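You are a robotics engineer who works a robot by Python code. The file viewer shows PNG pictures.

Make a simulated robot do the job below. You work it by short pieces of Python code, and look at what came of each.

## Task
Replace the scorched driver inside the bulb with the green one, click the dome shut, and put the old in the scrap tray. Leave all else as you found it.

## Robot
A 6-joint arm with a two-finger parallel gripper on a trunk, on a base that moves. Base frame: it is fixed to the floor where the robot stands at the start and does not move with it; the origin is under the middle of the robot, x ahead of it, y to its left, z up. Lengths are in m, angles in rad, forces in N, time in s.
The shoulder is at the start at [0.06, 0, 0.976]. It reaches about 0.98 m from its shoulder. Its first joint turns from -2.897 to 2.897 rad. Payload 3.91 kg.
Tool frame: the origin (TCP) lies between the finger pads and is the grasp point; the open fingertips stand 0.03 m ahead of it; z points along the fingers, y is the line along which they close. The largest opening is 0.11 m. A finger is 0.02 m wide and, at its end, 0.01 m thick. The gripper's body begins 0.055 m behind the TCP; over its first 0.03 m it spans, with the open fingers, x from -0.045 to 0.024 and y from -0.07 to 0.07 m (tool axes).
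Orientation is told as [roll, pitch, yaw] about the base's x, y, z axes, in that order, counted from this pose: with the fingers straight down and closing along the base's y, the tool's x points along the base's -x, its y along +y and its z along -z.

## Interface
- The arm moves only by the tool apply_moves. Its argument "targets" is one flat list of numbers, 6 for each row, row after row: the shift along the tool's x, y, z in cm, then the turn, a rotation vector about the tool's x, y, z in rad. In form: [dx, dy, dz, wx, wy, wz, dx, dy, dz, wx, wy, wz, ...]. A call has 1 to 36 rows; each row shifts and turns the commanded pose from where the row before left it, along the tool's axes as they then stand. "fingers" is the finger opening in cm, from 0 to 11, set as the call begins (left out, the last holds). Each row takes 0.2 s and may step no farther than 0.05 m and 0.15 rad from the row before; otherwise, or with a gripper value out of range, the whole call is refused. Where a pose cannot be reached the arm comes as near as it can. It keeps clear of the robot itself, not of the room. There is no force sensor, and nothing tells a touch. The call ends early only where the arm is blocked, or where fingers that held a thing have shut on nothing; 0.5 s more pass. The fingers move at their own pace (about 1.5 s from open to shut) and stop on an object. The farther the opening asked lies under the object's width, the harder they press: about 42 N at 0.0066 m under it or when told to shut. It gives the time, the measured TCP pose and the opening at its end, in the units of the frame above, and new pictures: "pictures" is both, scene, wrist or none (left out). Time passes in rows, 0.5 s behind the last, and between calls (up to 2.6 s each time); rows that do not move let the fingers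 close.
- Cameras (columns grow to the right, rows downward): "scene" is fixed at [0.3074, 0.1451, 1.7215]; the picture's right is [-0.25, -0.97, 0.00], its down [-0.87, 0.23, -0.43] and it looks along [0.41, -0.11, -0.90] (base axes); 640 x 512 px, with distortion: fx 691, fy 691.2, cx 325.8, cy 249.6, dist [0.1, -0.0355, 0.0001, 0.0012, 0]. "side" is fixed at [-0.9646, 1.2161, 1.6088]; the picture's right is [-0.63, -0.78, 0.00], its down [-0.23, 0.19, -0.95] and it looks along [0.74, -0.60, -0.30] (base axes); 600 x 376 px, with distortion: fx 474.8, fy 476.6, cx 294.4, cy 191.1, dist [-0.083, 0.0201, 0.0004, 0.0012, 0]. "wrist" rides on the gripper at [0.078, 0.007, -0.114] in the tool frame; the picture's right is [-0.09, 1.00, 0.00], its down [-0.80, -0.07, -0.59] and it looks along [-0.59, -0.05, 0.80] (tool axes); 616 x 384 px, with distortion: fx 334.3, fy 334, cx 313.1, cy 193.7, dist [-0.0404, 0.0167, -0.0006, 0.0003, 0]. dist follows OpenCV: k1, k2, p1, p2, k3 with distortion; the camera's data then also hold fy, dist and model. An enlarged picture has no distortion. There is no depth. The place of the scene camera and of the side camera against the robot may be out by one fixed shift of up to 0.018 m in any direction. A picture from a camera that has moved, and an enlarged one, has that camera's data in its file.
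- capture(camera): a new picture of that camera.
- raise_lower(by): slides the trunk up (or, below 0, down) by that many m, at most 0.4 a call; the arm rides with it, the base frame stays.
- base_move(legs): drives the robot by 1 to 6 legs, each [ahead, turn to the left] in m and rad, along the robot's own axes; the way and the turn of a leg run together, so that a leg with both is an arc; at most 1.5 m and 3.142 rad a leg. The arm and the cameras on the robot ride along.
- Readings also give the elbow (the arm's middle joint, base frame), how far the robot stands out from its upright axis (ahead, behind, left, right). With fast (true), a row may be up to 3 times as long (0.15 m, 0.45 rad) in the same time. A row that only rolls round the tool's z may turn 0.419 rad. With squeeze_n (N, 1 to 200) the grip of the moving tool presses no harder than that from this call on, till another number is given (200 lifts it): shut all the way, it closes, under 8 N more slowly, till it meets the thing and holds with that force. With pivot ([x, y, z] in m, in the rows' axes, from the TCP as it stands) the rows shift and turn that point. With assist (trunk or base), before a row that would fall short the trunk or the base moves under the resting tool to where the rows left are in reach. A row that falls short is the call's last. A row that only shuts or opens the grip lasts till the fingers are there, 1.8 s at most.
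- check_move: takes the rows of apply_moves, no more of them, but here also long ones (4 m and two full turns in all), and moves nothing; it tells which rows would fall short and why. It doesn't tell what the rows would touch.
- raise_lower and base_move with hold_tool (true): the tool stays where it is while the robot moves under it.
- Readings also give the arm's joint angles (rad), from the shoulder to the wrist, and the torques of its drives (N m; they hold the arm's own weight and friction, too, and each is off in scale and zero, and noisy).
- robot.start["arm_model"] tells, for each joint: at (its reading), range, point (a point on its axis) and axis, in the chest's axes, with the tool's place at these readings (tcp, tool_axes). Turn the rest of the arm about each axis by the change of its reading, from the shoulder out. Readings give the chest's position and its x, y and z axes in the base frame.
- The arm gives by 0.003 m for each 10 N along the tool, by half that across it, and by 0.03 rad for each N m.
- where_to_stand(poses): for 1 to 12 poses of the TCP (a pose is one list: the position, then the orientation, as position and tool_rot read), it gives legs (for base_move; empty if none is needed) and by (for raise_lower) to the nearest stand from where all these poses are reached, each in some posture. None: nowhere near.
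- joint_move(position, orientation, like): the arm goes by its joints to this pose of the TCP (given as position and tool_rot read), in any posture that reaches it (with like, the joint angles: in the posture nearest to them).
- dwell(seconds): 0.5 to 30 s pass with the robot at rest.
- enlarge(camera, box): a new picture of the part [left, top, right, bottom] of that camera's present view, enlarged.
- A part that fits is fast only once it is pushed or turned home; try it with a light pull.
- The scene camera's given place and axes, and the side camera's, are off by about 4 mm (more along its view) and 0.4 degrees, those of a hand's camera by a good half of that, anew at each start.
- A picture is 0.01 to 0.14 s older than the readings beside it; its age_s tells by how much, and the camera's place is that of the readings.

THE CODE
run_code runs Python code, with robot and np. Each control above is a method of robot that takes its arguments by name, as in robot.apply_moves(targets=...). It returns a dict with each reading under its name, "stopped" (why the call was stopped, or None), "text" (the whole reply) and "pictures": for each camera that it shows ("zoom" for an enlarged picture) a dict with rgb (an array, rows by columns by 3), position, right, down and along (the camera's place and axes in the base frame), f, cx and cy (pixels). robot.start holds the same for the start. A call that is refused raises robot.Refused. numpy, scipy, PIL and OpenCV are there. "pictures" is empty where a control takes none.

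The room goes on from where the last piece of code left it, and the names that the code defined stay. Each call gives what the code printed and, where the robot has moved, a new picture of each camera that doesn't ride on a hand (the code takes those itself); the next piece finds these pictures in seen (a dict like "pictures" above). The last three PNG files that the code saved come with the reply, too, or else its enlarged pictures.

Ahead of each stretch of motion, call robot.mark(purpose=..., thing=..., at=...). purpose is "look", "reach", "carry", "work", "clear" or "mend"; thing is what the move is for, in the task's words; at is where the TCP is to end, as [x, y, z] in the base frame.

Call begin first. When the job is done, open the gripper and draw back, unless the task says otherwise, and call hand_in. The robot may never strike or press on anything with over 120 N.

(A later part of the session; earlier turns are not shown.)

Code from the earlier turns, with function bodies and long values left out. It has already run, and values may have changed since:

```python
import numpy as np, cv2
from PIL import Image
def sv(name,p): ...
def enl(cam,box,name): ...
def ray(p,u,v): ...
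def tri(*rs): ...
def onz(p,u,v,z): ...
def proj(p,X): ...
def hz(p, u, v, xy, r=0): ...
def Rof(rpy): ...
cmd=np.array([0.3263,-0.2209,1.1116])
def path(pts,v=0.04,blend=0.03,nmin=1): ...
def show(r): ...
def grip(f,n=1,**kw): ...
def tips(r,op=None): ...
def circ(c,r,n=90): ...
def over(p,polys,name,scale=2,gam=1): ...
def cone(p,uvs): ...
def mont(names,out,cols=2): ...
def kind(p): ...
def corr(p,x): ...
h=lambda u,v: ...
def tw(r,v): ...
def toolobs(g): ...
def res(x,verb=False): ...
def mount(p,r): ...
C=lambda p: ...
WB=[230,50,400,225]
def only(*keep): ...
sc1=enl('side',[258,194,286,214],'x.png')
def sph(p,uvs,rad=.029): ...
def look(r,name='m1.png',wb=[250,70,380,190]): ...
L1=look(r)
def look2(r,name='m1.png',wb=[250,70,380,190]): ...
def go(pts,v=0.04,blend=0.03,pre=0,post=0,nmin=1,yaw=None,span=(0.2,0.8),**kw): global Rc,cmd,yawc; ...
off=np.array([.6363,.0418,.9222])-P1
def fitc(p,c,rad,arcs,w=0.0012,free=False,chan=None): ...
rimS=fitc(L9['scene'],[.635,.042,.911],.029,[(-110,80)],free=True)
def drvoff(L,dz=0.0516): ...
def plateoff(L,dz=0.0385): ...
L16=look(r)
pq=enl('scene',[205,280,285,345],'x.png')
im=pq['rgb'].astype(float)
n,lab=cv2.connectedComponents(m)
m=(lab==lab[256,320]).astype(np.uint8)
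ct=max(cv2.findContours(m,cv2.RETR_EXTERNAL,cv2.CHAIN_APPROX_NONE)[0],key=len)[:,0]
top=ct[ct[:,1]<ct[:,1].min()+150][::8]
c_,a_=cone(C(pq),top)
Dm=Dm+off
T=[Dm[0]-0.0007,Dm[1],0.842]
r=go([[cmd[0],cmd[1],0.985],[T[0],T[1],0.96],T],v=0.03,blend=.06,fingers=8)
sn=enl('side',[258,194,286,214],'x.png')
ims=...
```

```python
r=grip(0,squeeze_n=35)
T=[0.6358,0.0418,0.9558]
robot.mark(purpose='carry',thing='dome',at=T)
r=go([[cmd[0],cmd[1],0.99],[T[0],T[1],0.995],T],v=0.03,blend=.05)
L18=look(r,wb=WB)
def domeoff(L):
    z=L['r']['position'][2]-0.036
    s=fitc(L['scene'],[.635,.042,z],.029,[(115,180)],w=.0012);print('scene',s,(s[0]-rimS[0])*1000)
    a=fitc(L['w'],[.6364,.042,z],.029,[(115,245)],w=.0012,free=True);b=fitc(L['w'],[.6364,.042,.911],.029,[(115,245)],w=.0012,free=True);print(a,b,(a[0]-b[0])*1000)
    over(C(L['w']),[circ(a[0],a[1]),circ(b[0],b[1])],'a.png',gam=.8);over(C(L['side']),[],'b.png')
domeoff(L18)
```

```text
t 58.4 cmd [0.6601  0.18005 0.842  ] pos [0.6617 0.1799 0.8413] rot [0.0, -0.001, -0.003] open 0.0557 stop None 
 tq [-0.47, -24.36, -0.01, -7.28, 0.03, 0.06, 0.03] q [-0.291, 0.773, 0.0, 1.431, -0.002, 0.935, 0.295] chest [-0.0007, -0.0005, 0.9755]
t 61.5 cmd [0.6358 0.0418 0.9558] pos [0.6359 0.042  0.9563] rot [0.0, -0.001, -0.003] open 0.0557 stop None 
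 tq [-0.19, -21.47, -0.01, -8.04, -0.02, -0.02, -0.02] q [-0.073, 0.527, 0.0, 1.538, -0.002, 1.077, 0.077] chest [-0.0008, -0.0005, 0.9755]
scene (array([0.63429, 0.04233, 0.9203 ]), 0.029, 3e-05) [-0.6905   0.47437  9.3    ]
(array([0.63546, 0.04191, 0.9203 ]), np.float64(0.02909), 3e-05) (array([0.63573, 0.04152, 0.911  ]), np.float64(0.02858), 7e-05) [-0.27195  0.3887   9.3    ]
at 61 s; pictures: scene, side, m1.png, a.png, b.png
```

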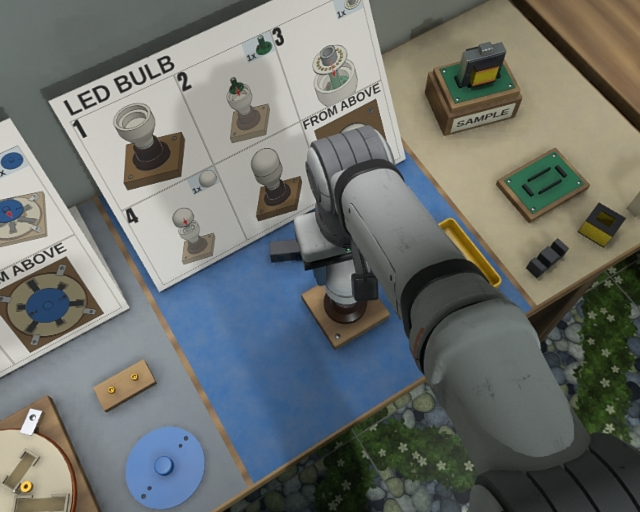

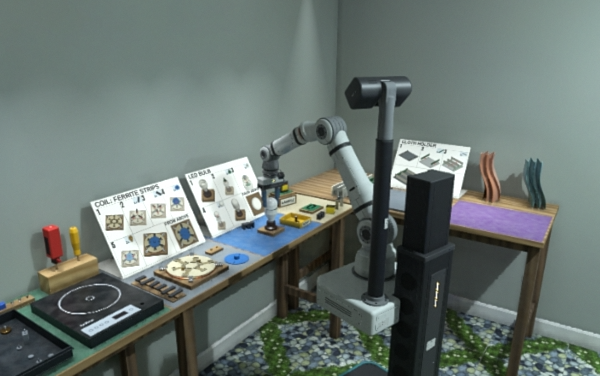

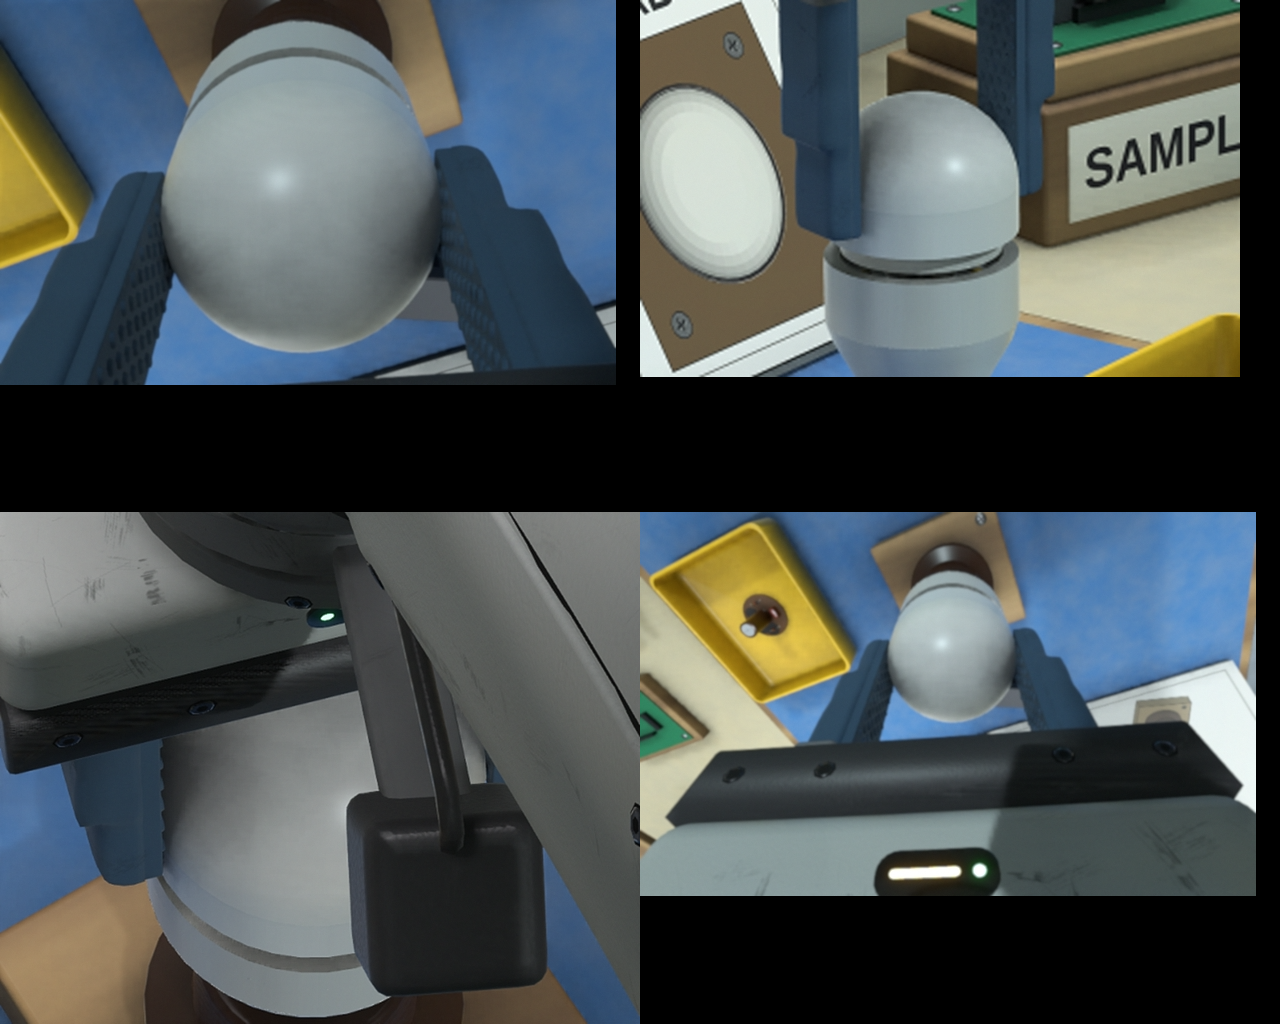

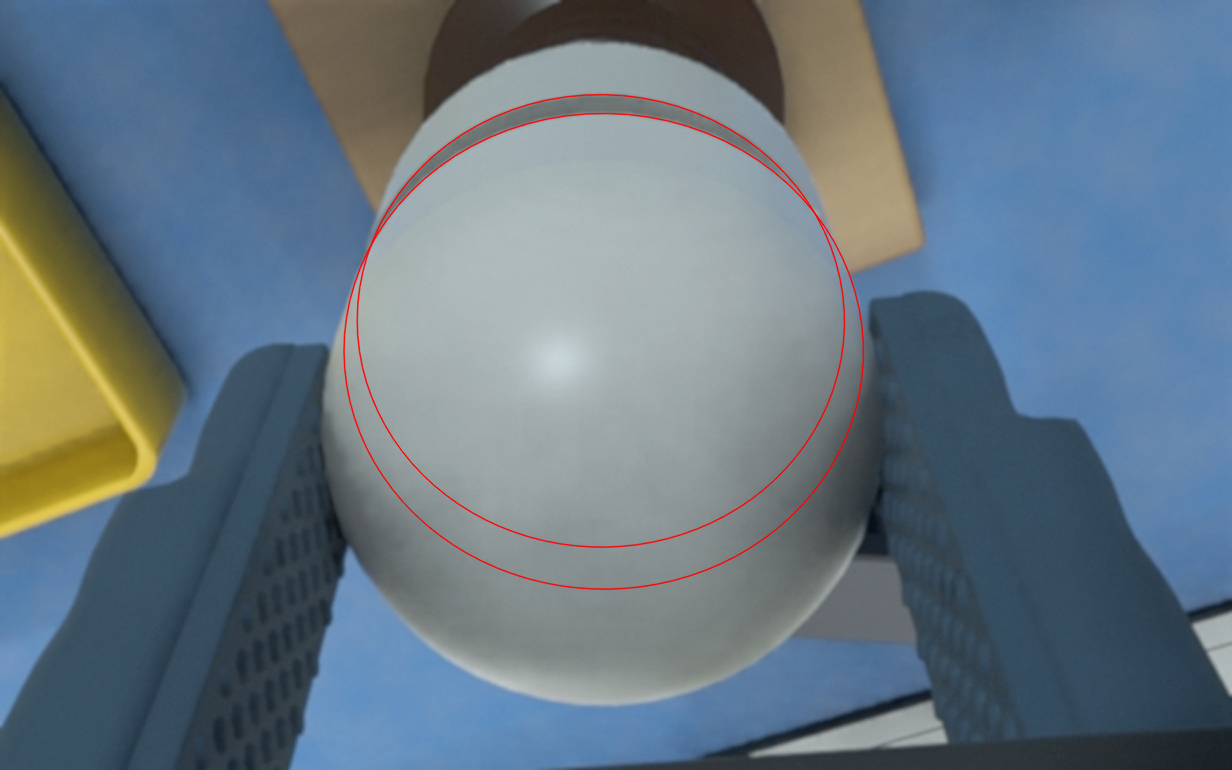

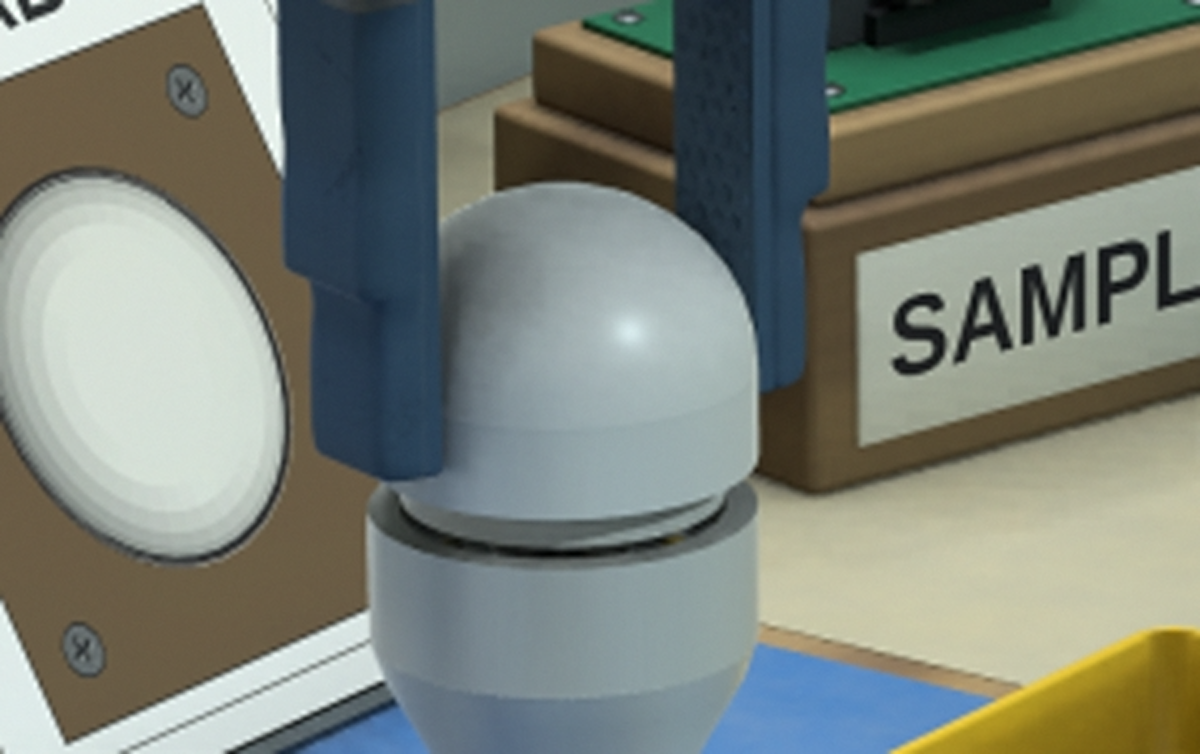

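```python
robot.mark(purpose='work',thing='dome',at=[0.6358,0.0416,0.94])
r=go([cmd+[0,-0.0002,-0.0005],[0.6358,0.0416,0.9465]],v=0.003,blend=.0002)
L19=look(r,wb=WB);over(C(L19['side']),[],'b.png')
```

```text
t 62.5 cmd [0.6358 0.0416 0.9465] pos [0.6369 0.041  0.949 ] rot [0.002, -0.003, -0.003] open 0.0557 stop None 
 tq [-0.58, -18.07, -0.07, -6.38, -0.13, -0.07, 0.04] q [-0.072, 0.534, 0.0, 1.546, -0.002, 1.061, 0.075] chest [-0.0011, -0.0005, 0.9757]
at 63 s; pictures: scene, side, m1.png, b.png
```

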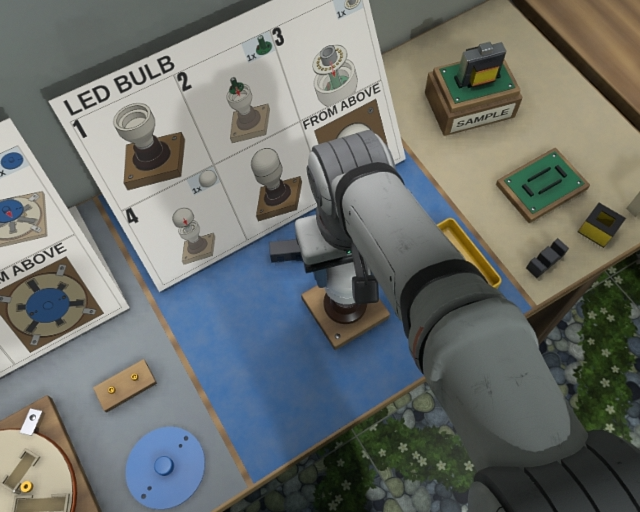

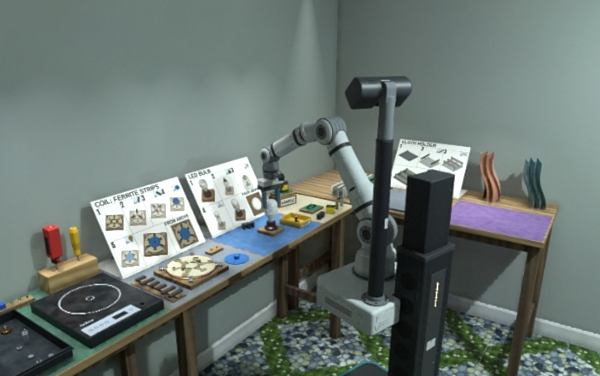

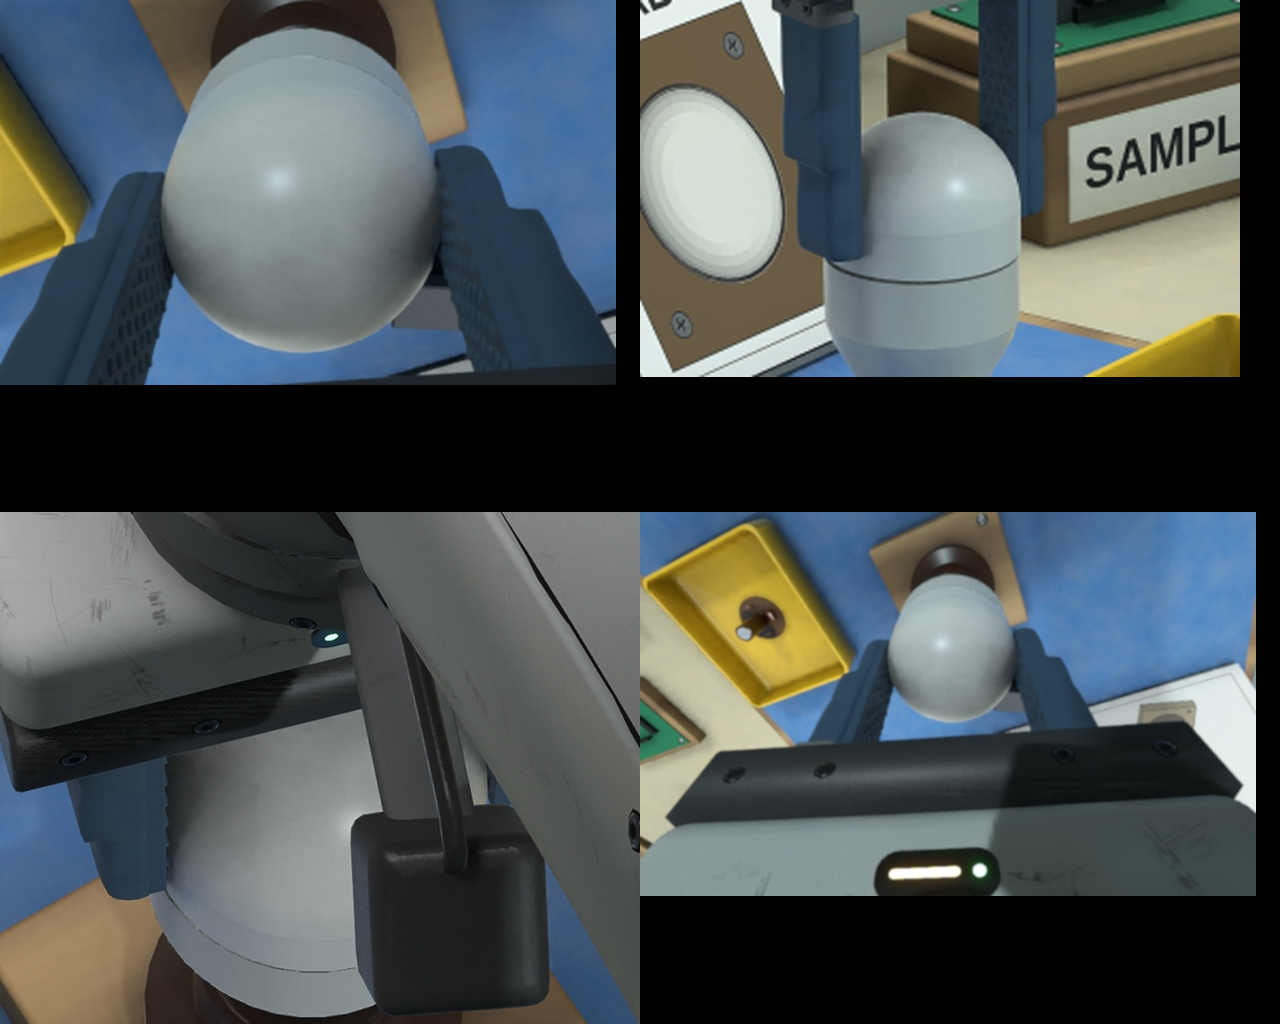

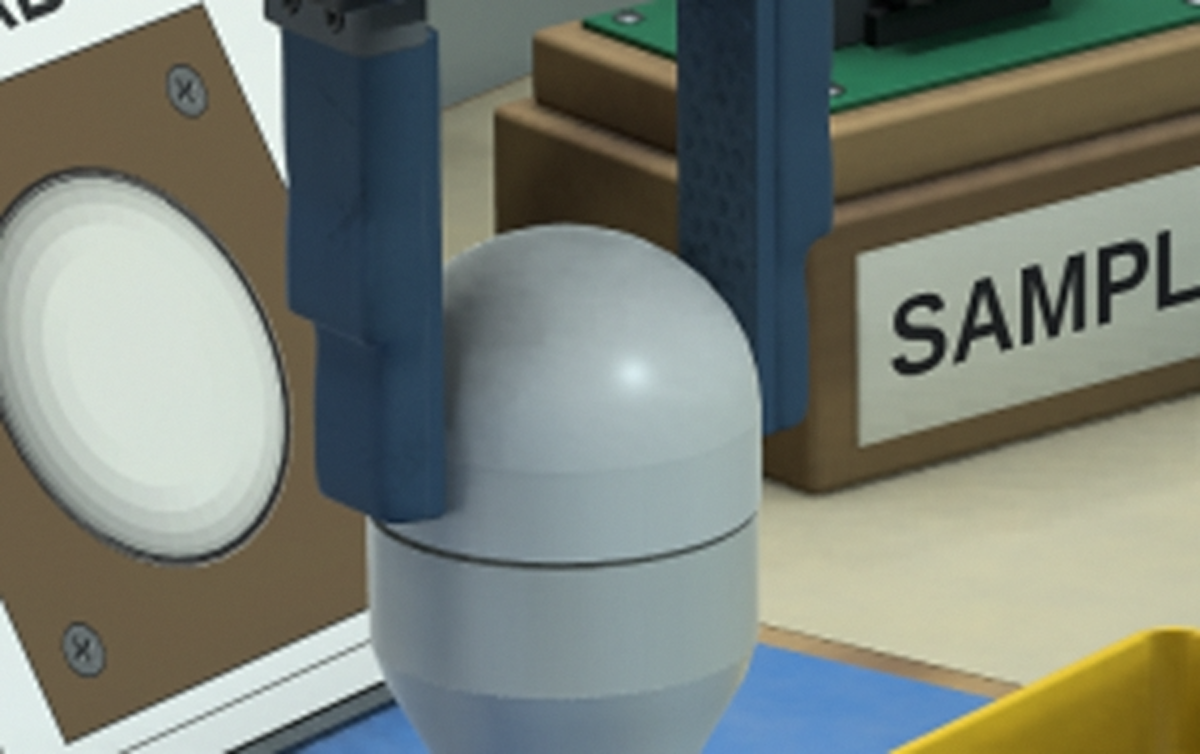

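```python
r=go([[0.6358,0.0418,0.9395]],v=0.003)
L20=look(r,wb=WB);over(C(L20['side']),[],'b.png')
```

```text
t 63.4 cmd [0.6358 0.0418 0.9395] pos [0.6354 0.0421 0.9481] rot [-0.002, -0.006, -0.002] open 0.0557 stop None 
 tq [-0.55, -10.65, -0.1, -2.63, -0.1, -0.18, 0.05] q [-0.073, 0.538, 0.0, 1.546, -0.002, 1.054, 0.075] chest [-0.0014, 0.0003, 0.9751]
at 63 s; pictures: scene, side, m1.png, b.png
```

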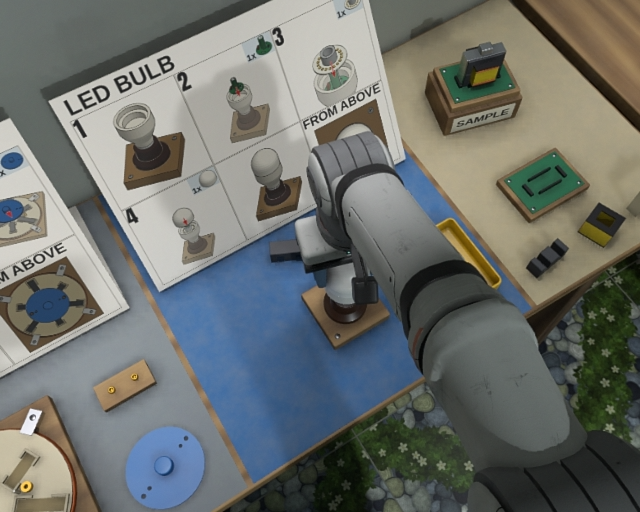

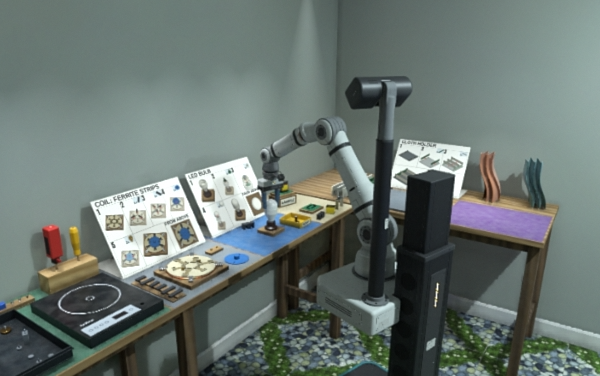

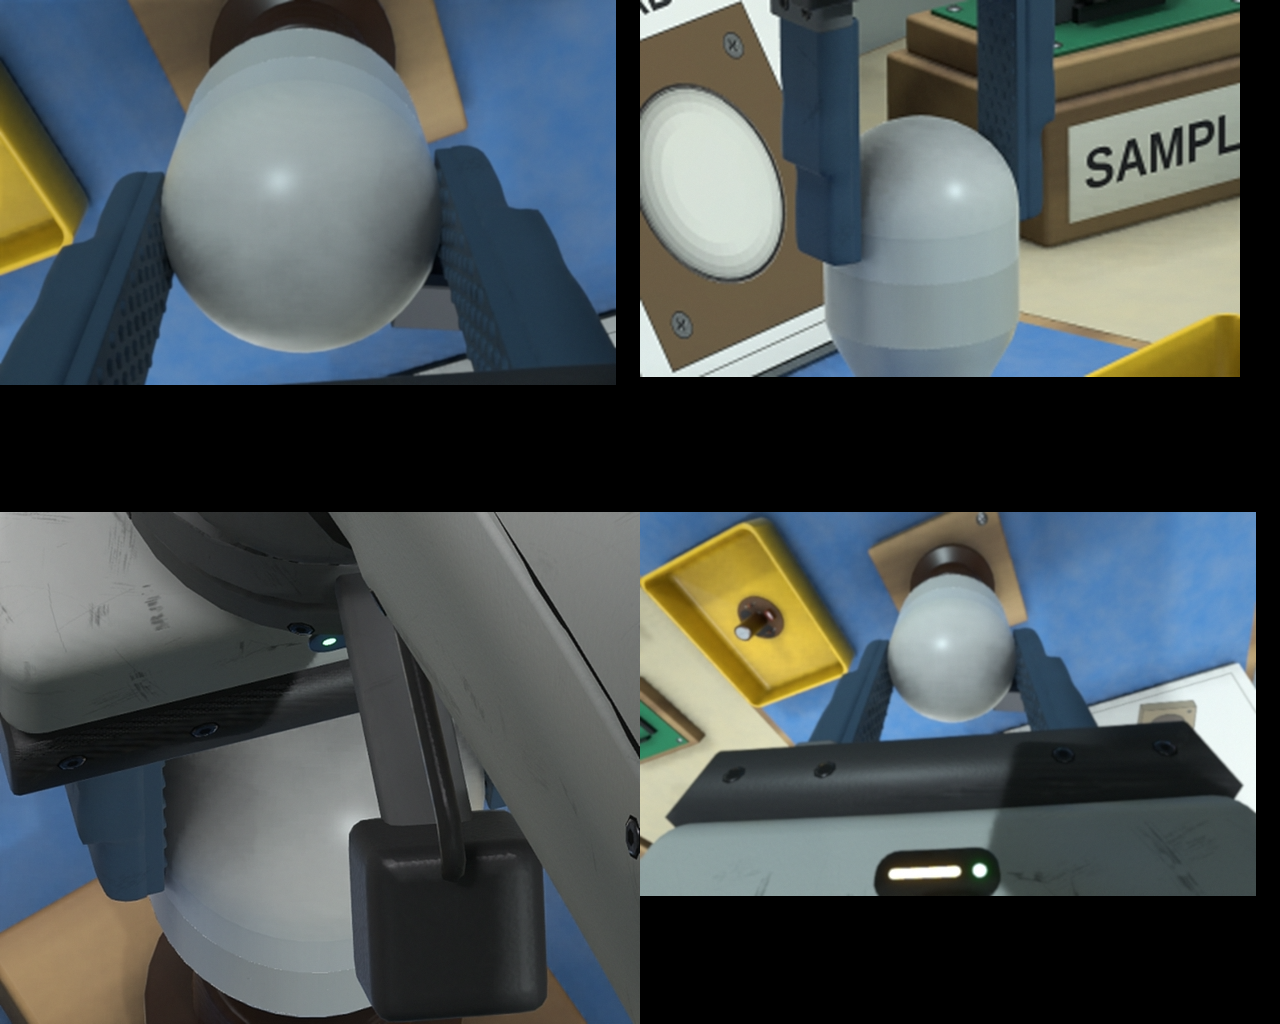

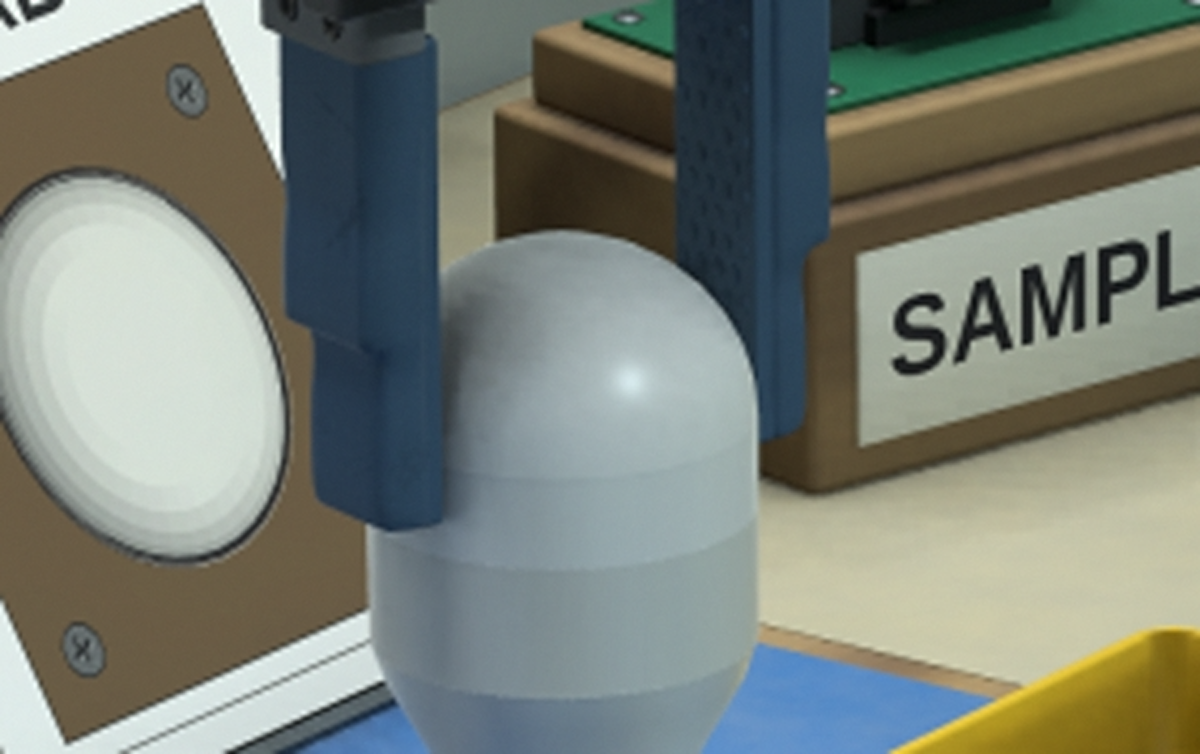

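```python
T=[0.6358,0.0418,0.9503]
robot.mark(purpose='work',thing='dome',at=T)
r=go([T],v=0.003)
L21=look(r,wb=WB);over(C(L21['side']),[],'b.png');only('b.png')
```

```text
t 64.8 cmd [0.6358 0.0418 0.9503] pos [0.6356 0.0421 0.9481] rot [-0.002, 0.0, -0.003] open 0.0557 stop None 
 tq [-0.18, -24.15, 0.02, -10.59, -0.09, 0.0, 0.04] q [-0.073, 0.534, 0.0, 1.548, -0.002, 1.059, 0.075] chest [0.0009, -0.0007, 0.9762]
at 65 s; pictures: scene, side, b.png
```

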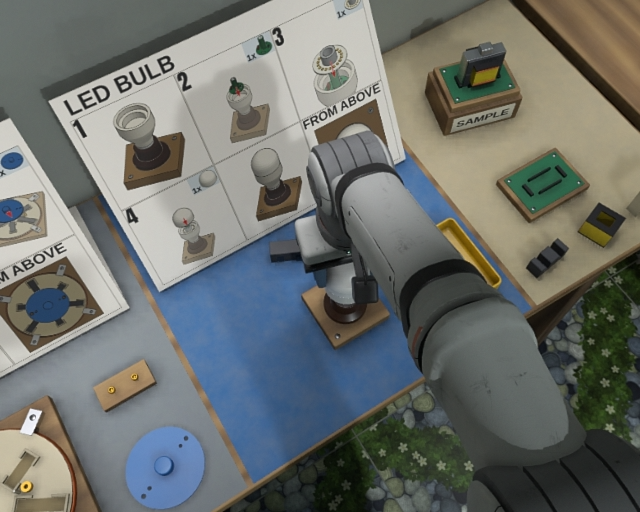

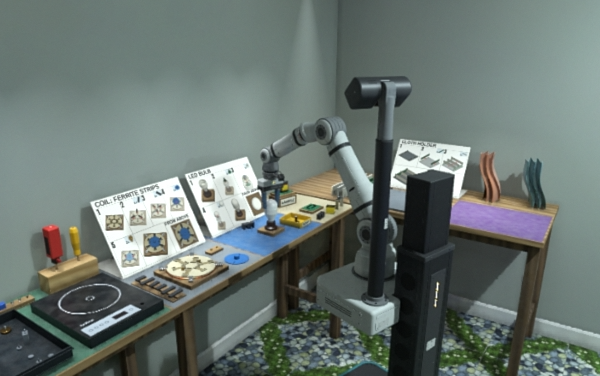

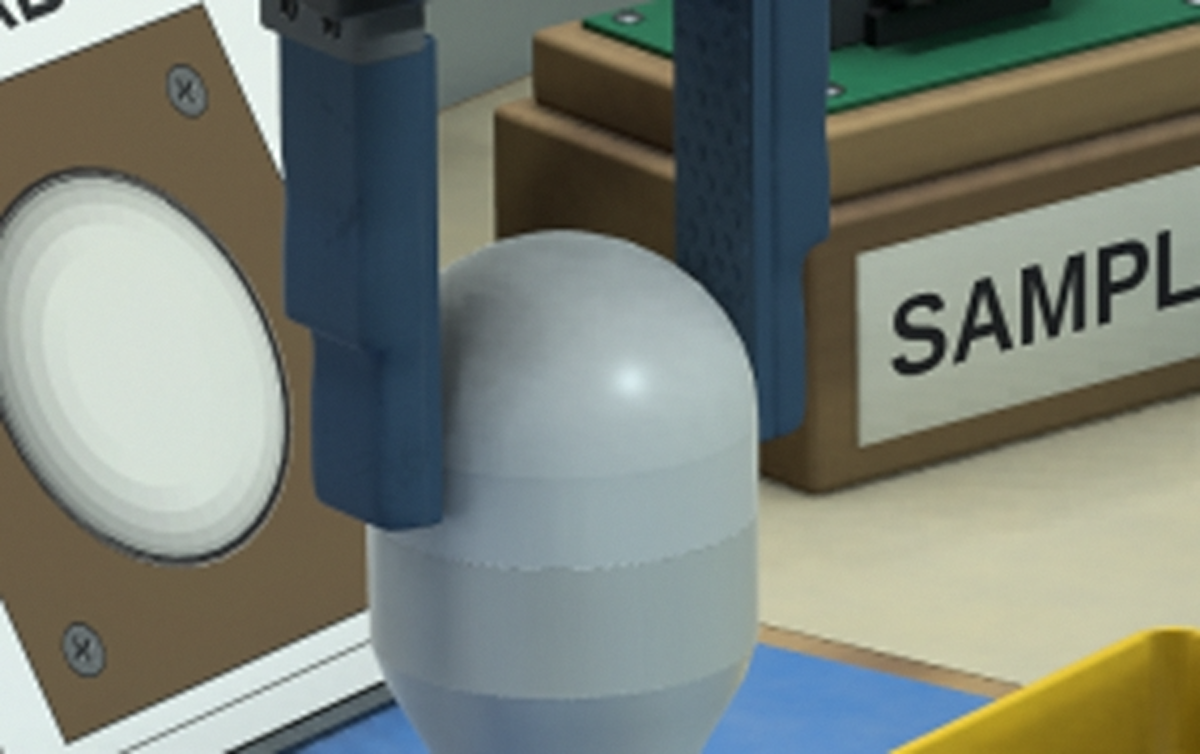

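```python
T=[0.50,-0.06,1.09]
robot.mark(purpose='clear',thing='dome',at=T)
r=go([[cmd[0],cmd[1],1.06],T],v=0.04,blend=.05,pre=4,fingers=9)
f1=enl('side',[245,192,315,250],'a.png');f2=enl('side',[258,194,286,214],'b.png');f3=enl('scene',[240,200,520,400],'c.png')
sv('d.png',robot.capture(camera='wrist')['pictures']['wrist']);mont(['a.png','b.png','c.png','d.png'],'m1.png');only('m1.png')
```

```text
t 68.7 cmd [ 0.5  -0.06  1.09] pos [ 0.5001 -0.0601  1.0901] rot [0.0, -0.002, -0.003] open 0.0898 stop None 
 tq [-0.33, -11.97, -0.05, -8.61, -0.06, 0.08, 0.06] q [0.136, 0.106, 0.0, 1.77, 0.0, 1.265, -0.134] chest [0.0004, -0.0008, 0.9763]
at 69 s; pictures: scene, side, m1.png
```

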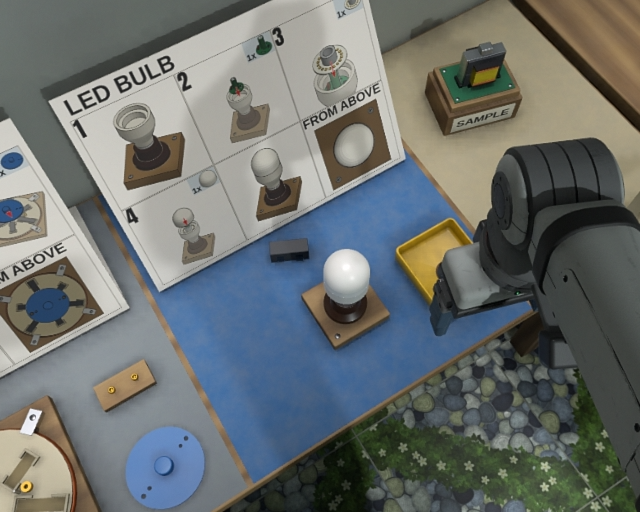

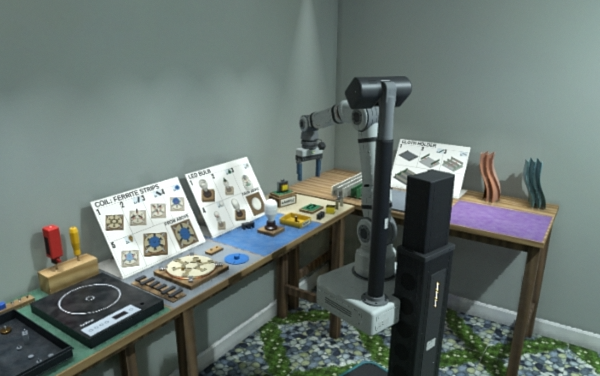

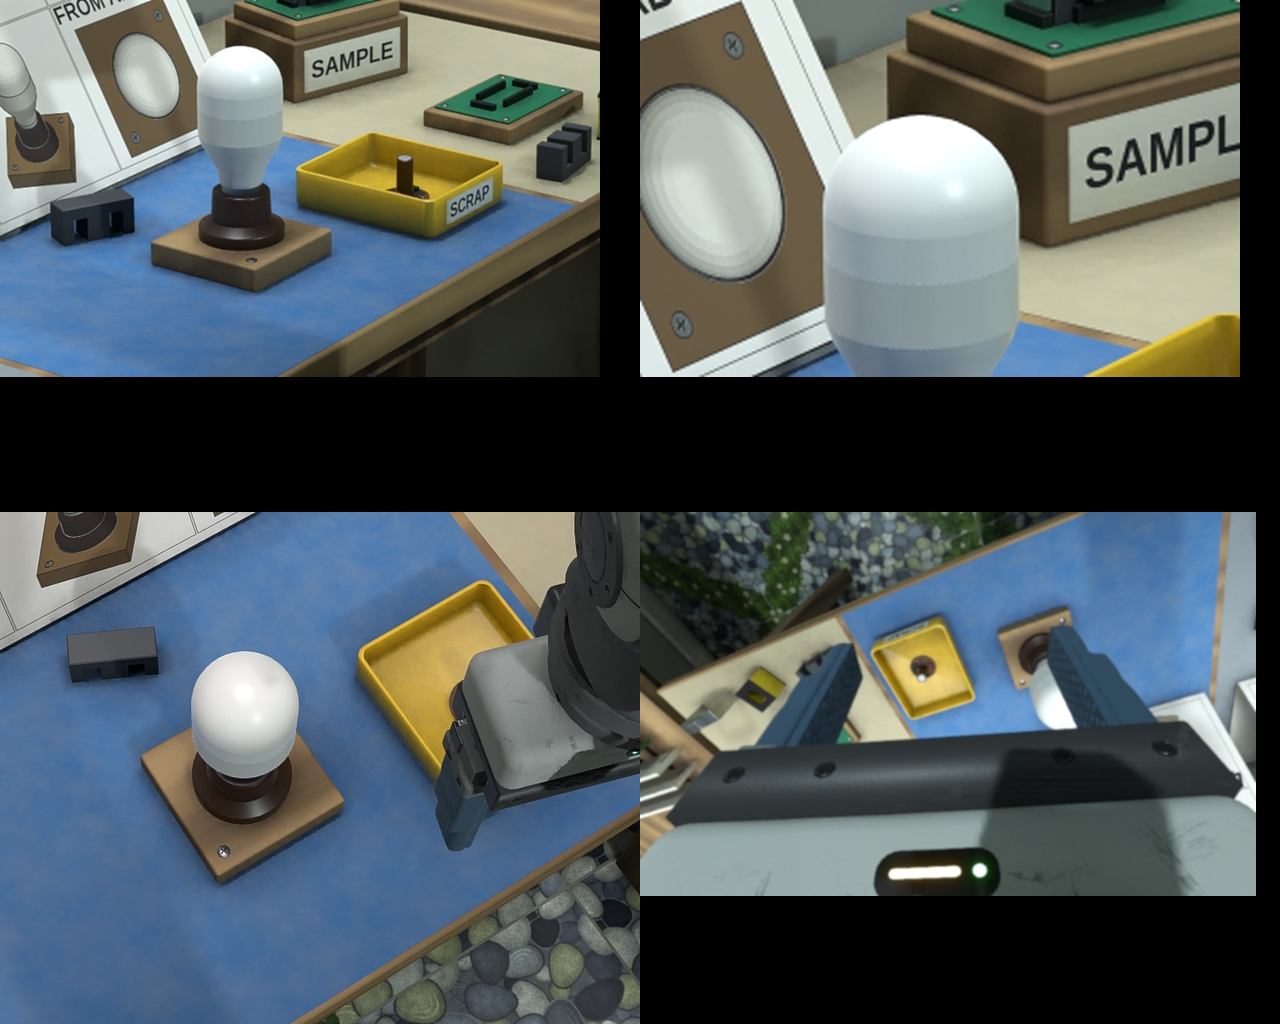

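Request:
hand_in()

```text
Handed in.
```

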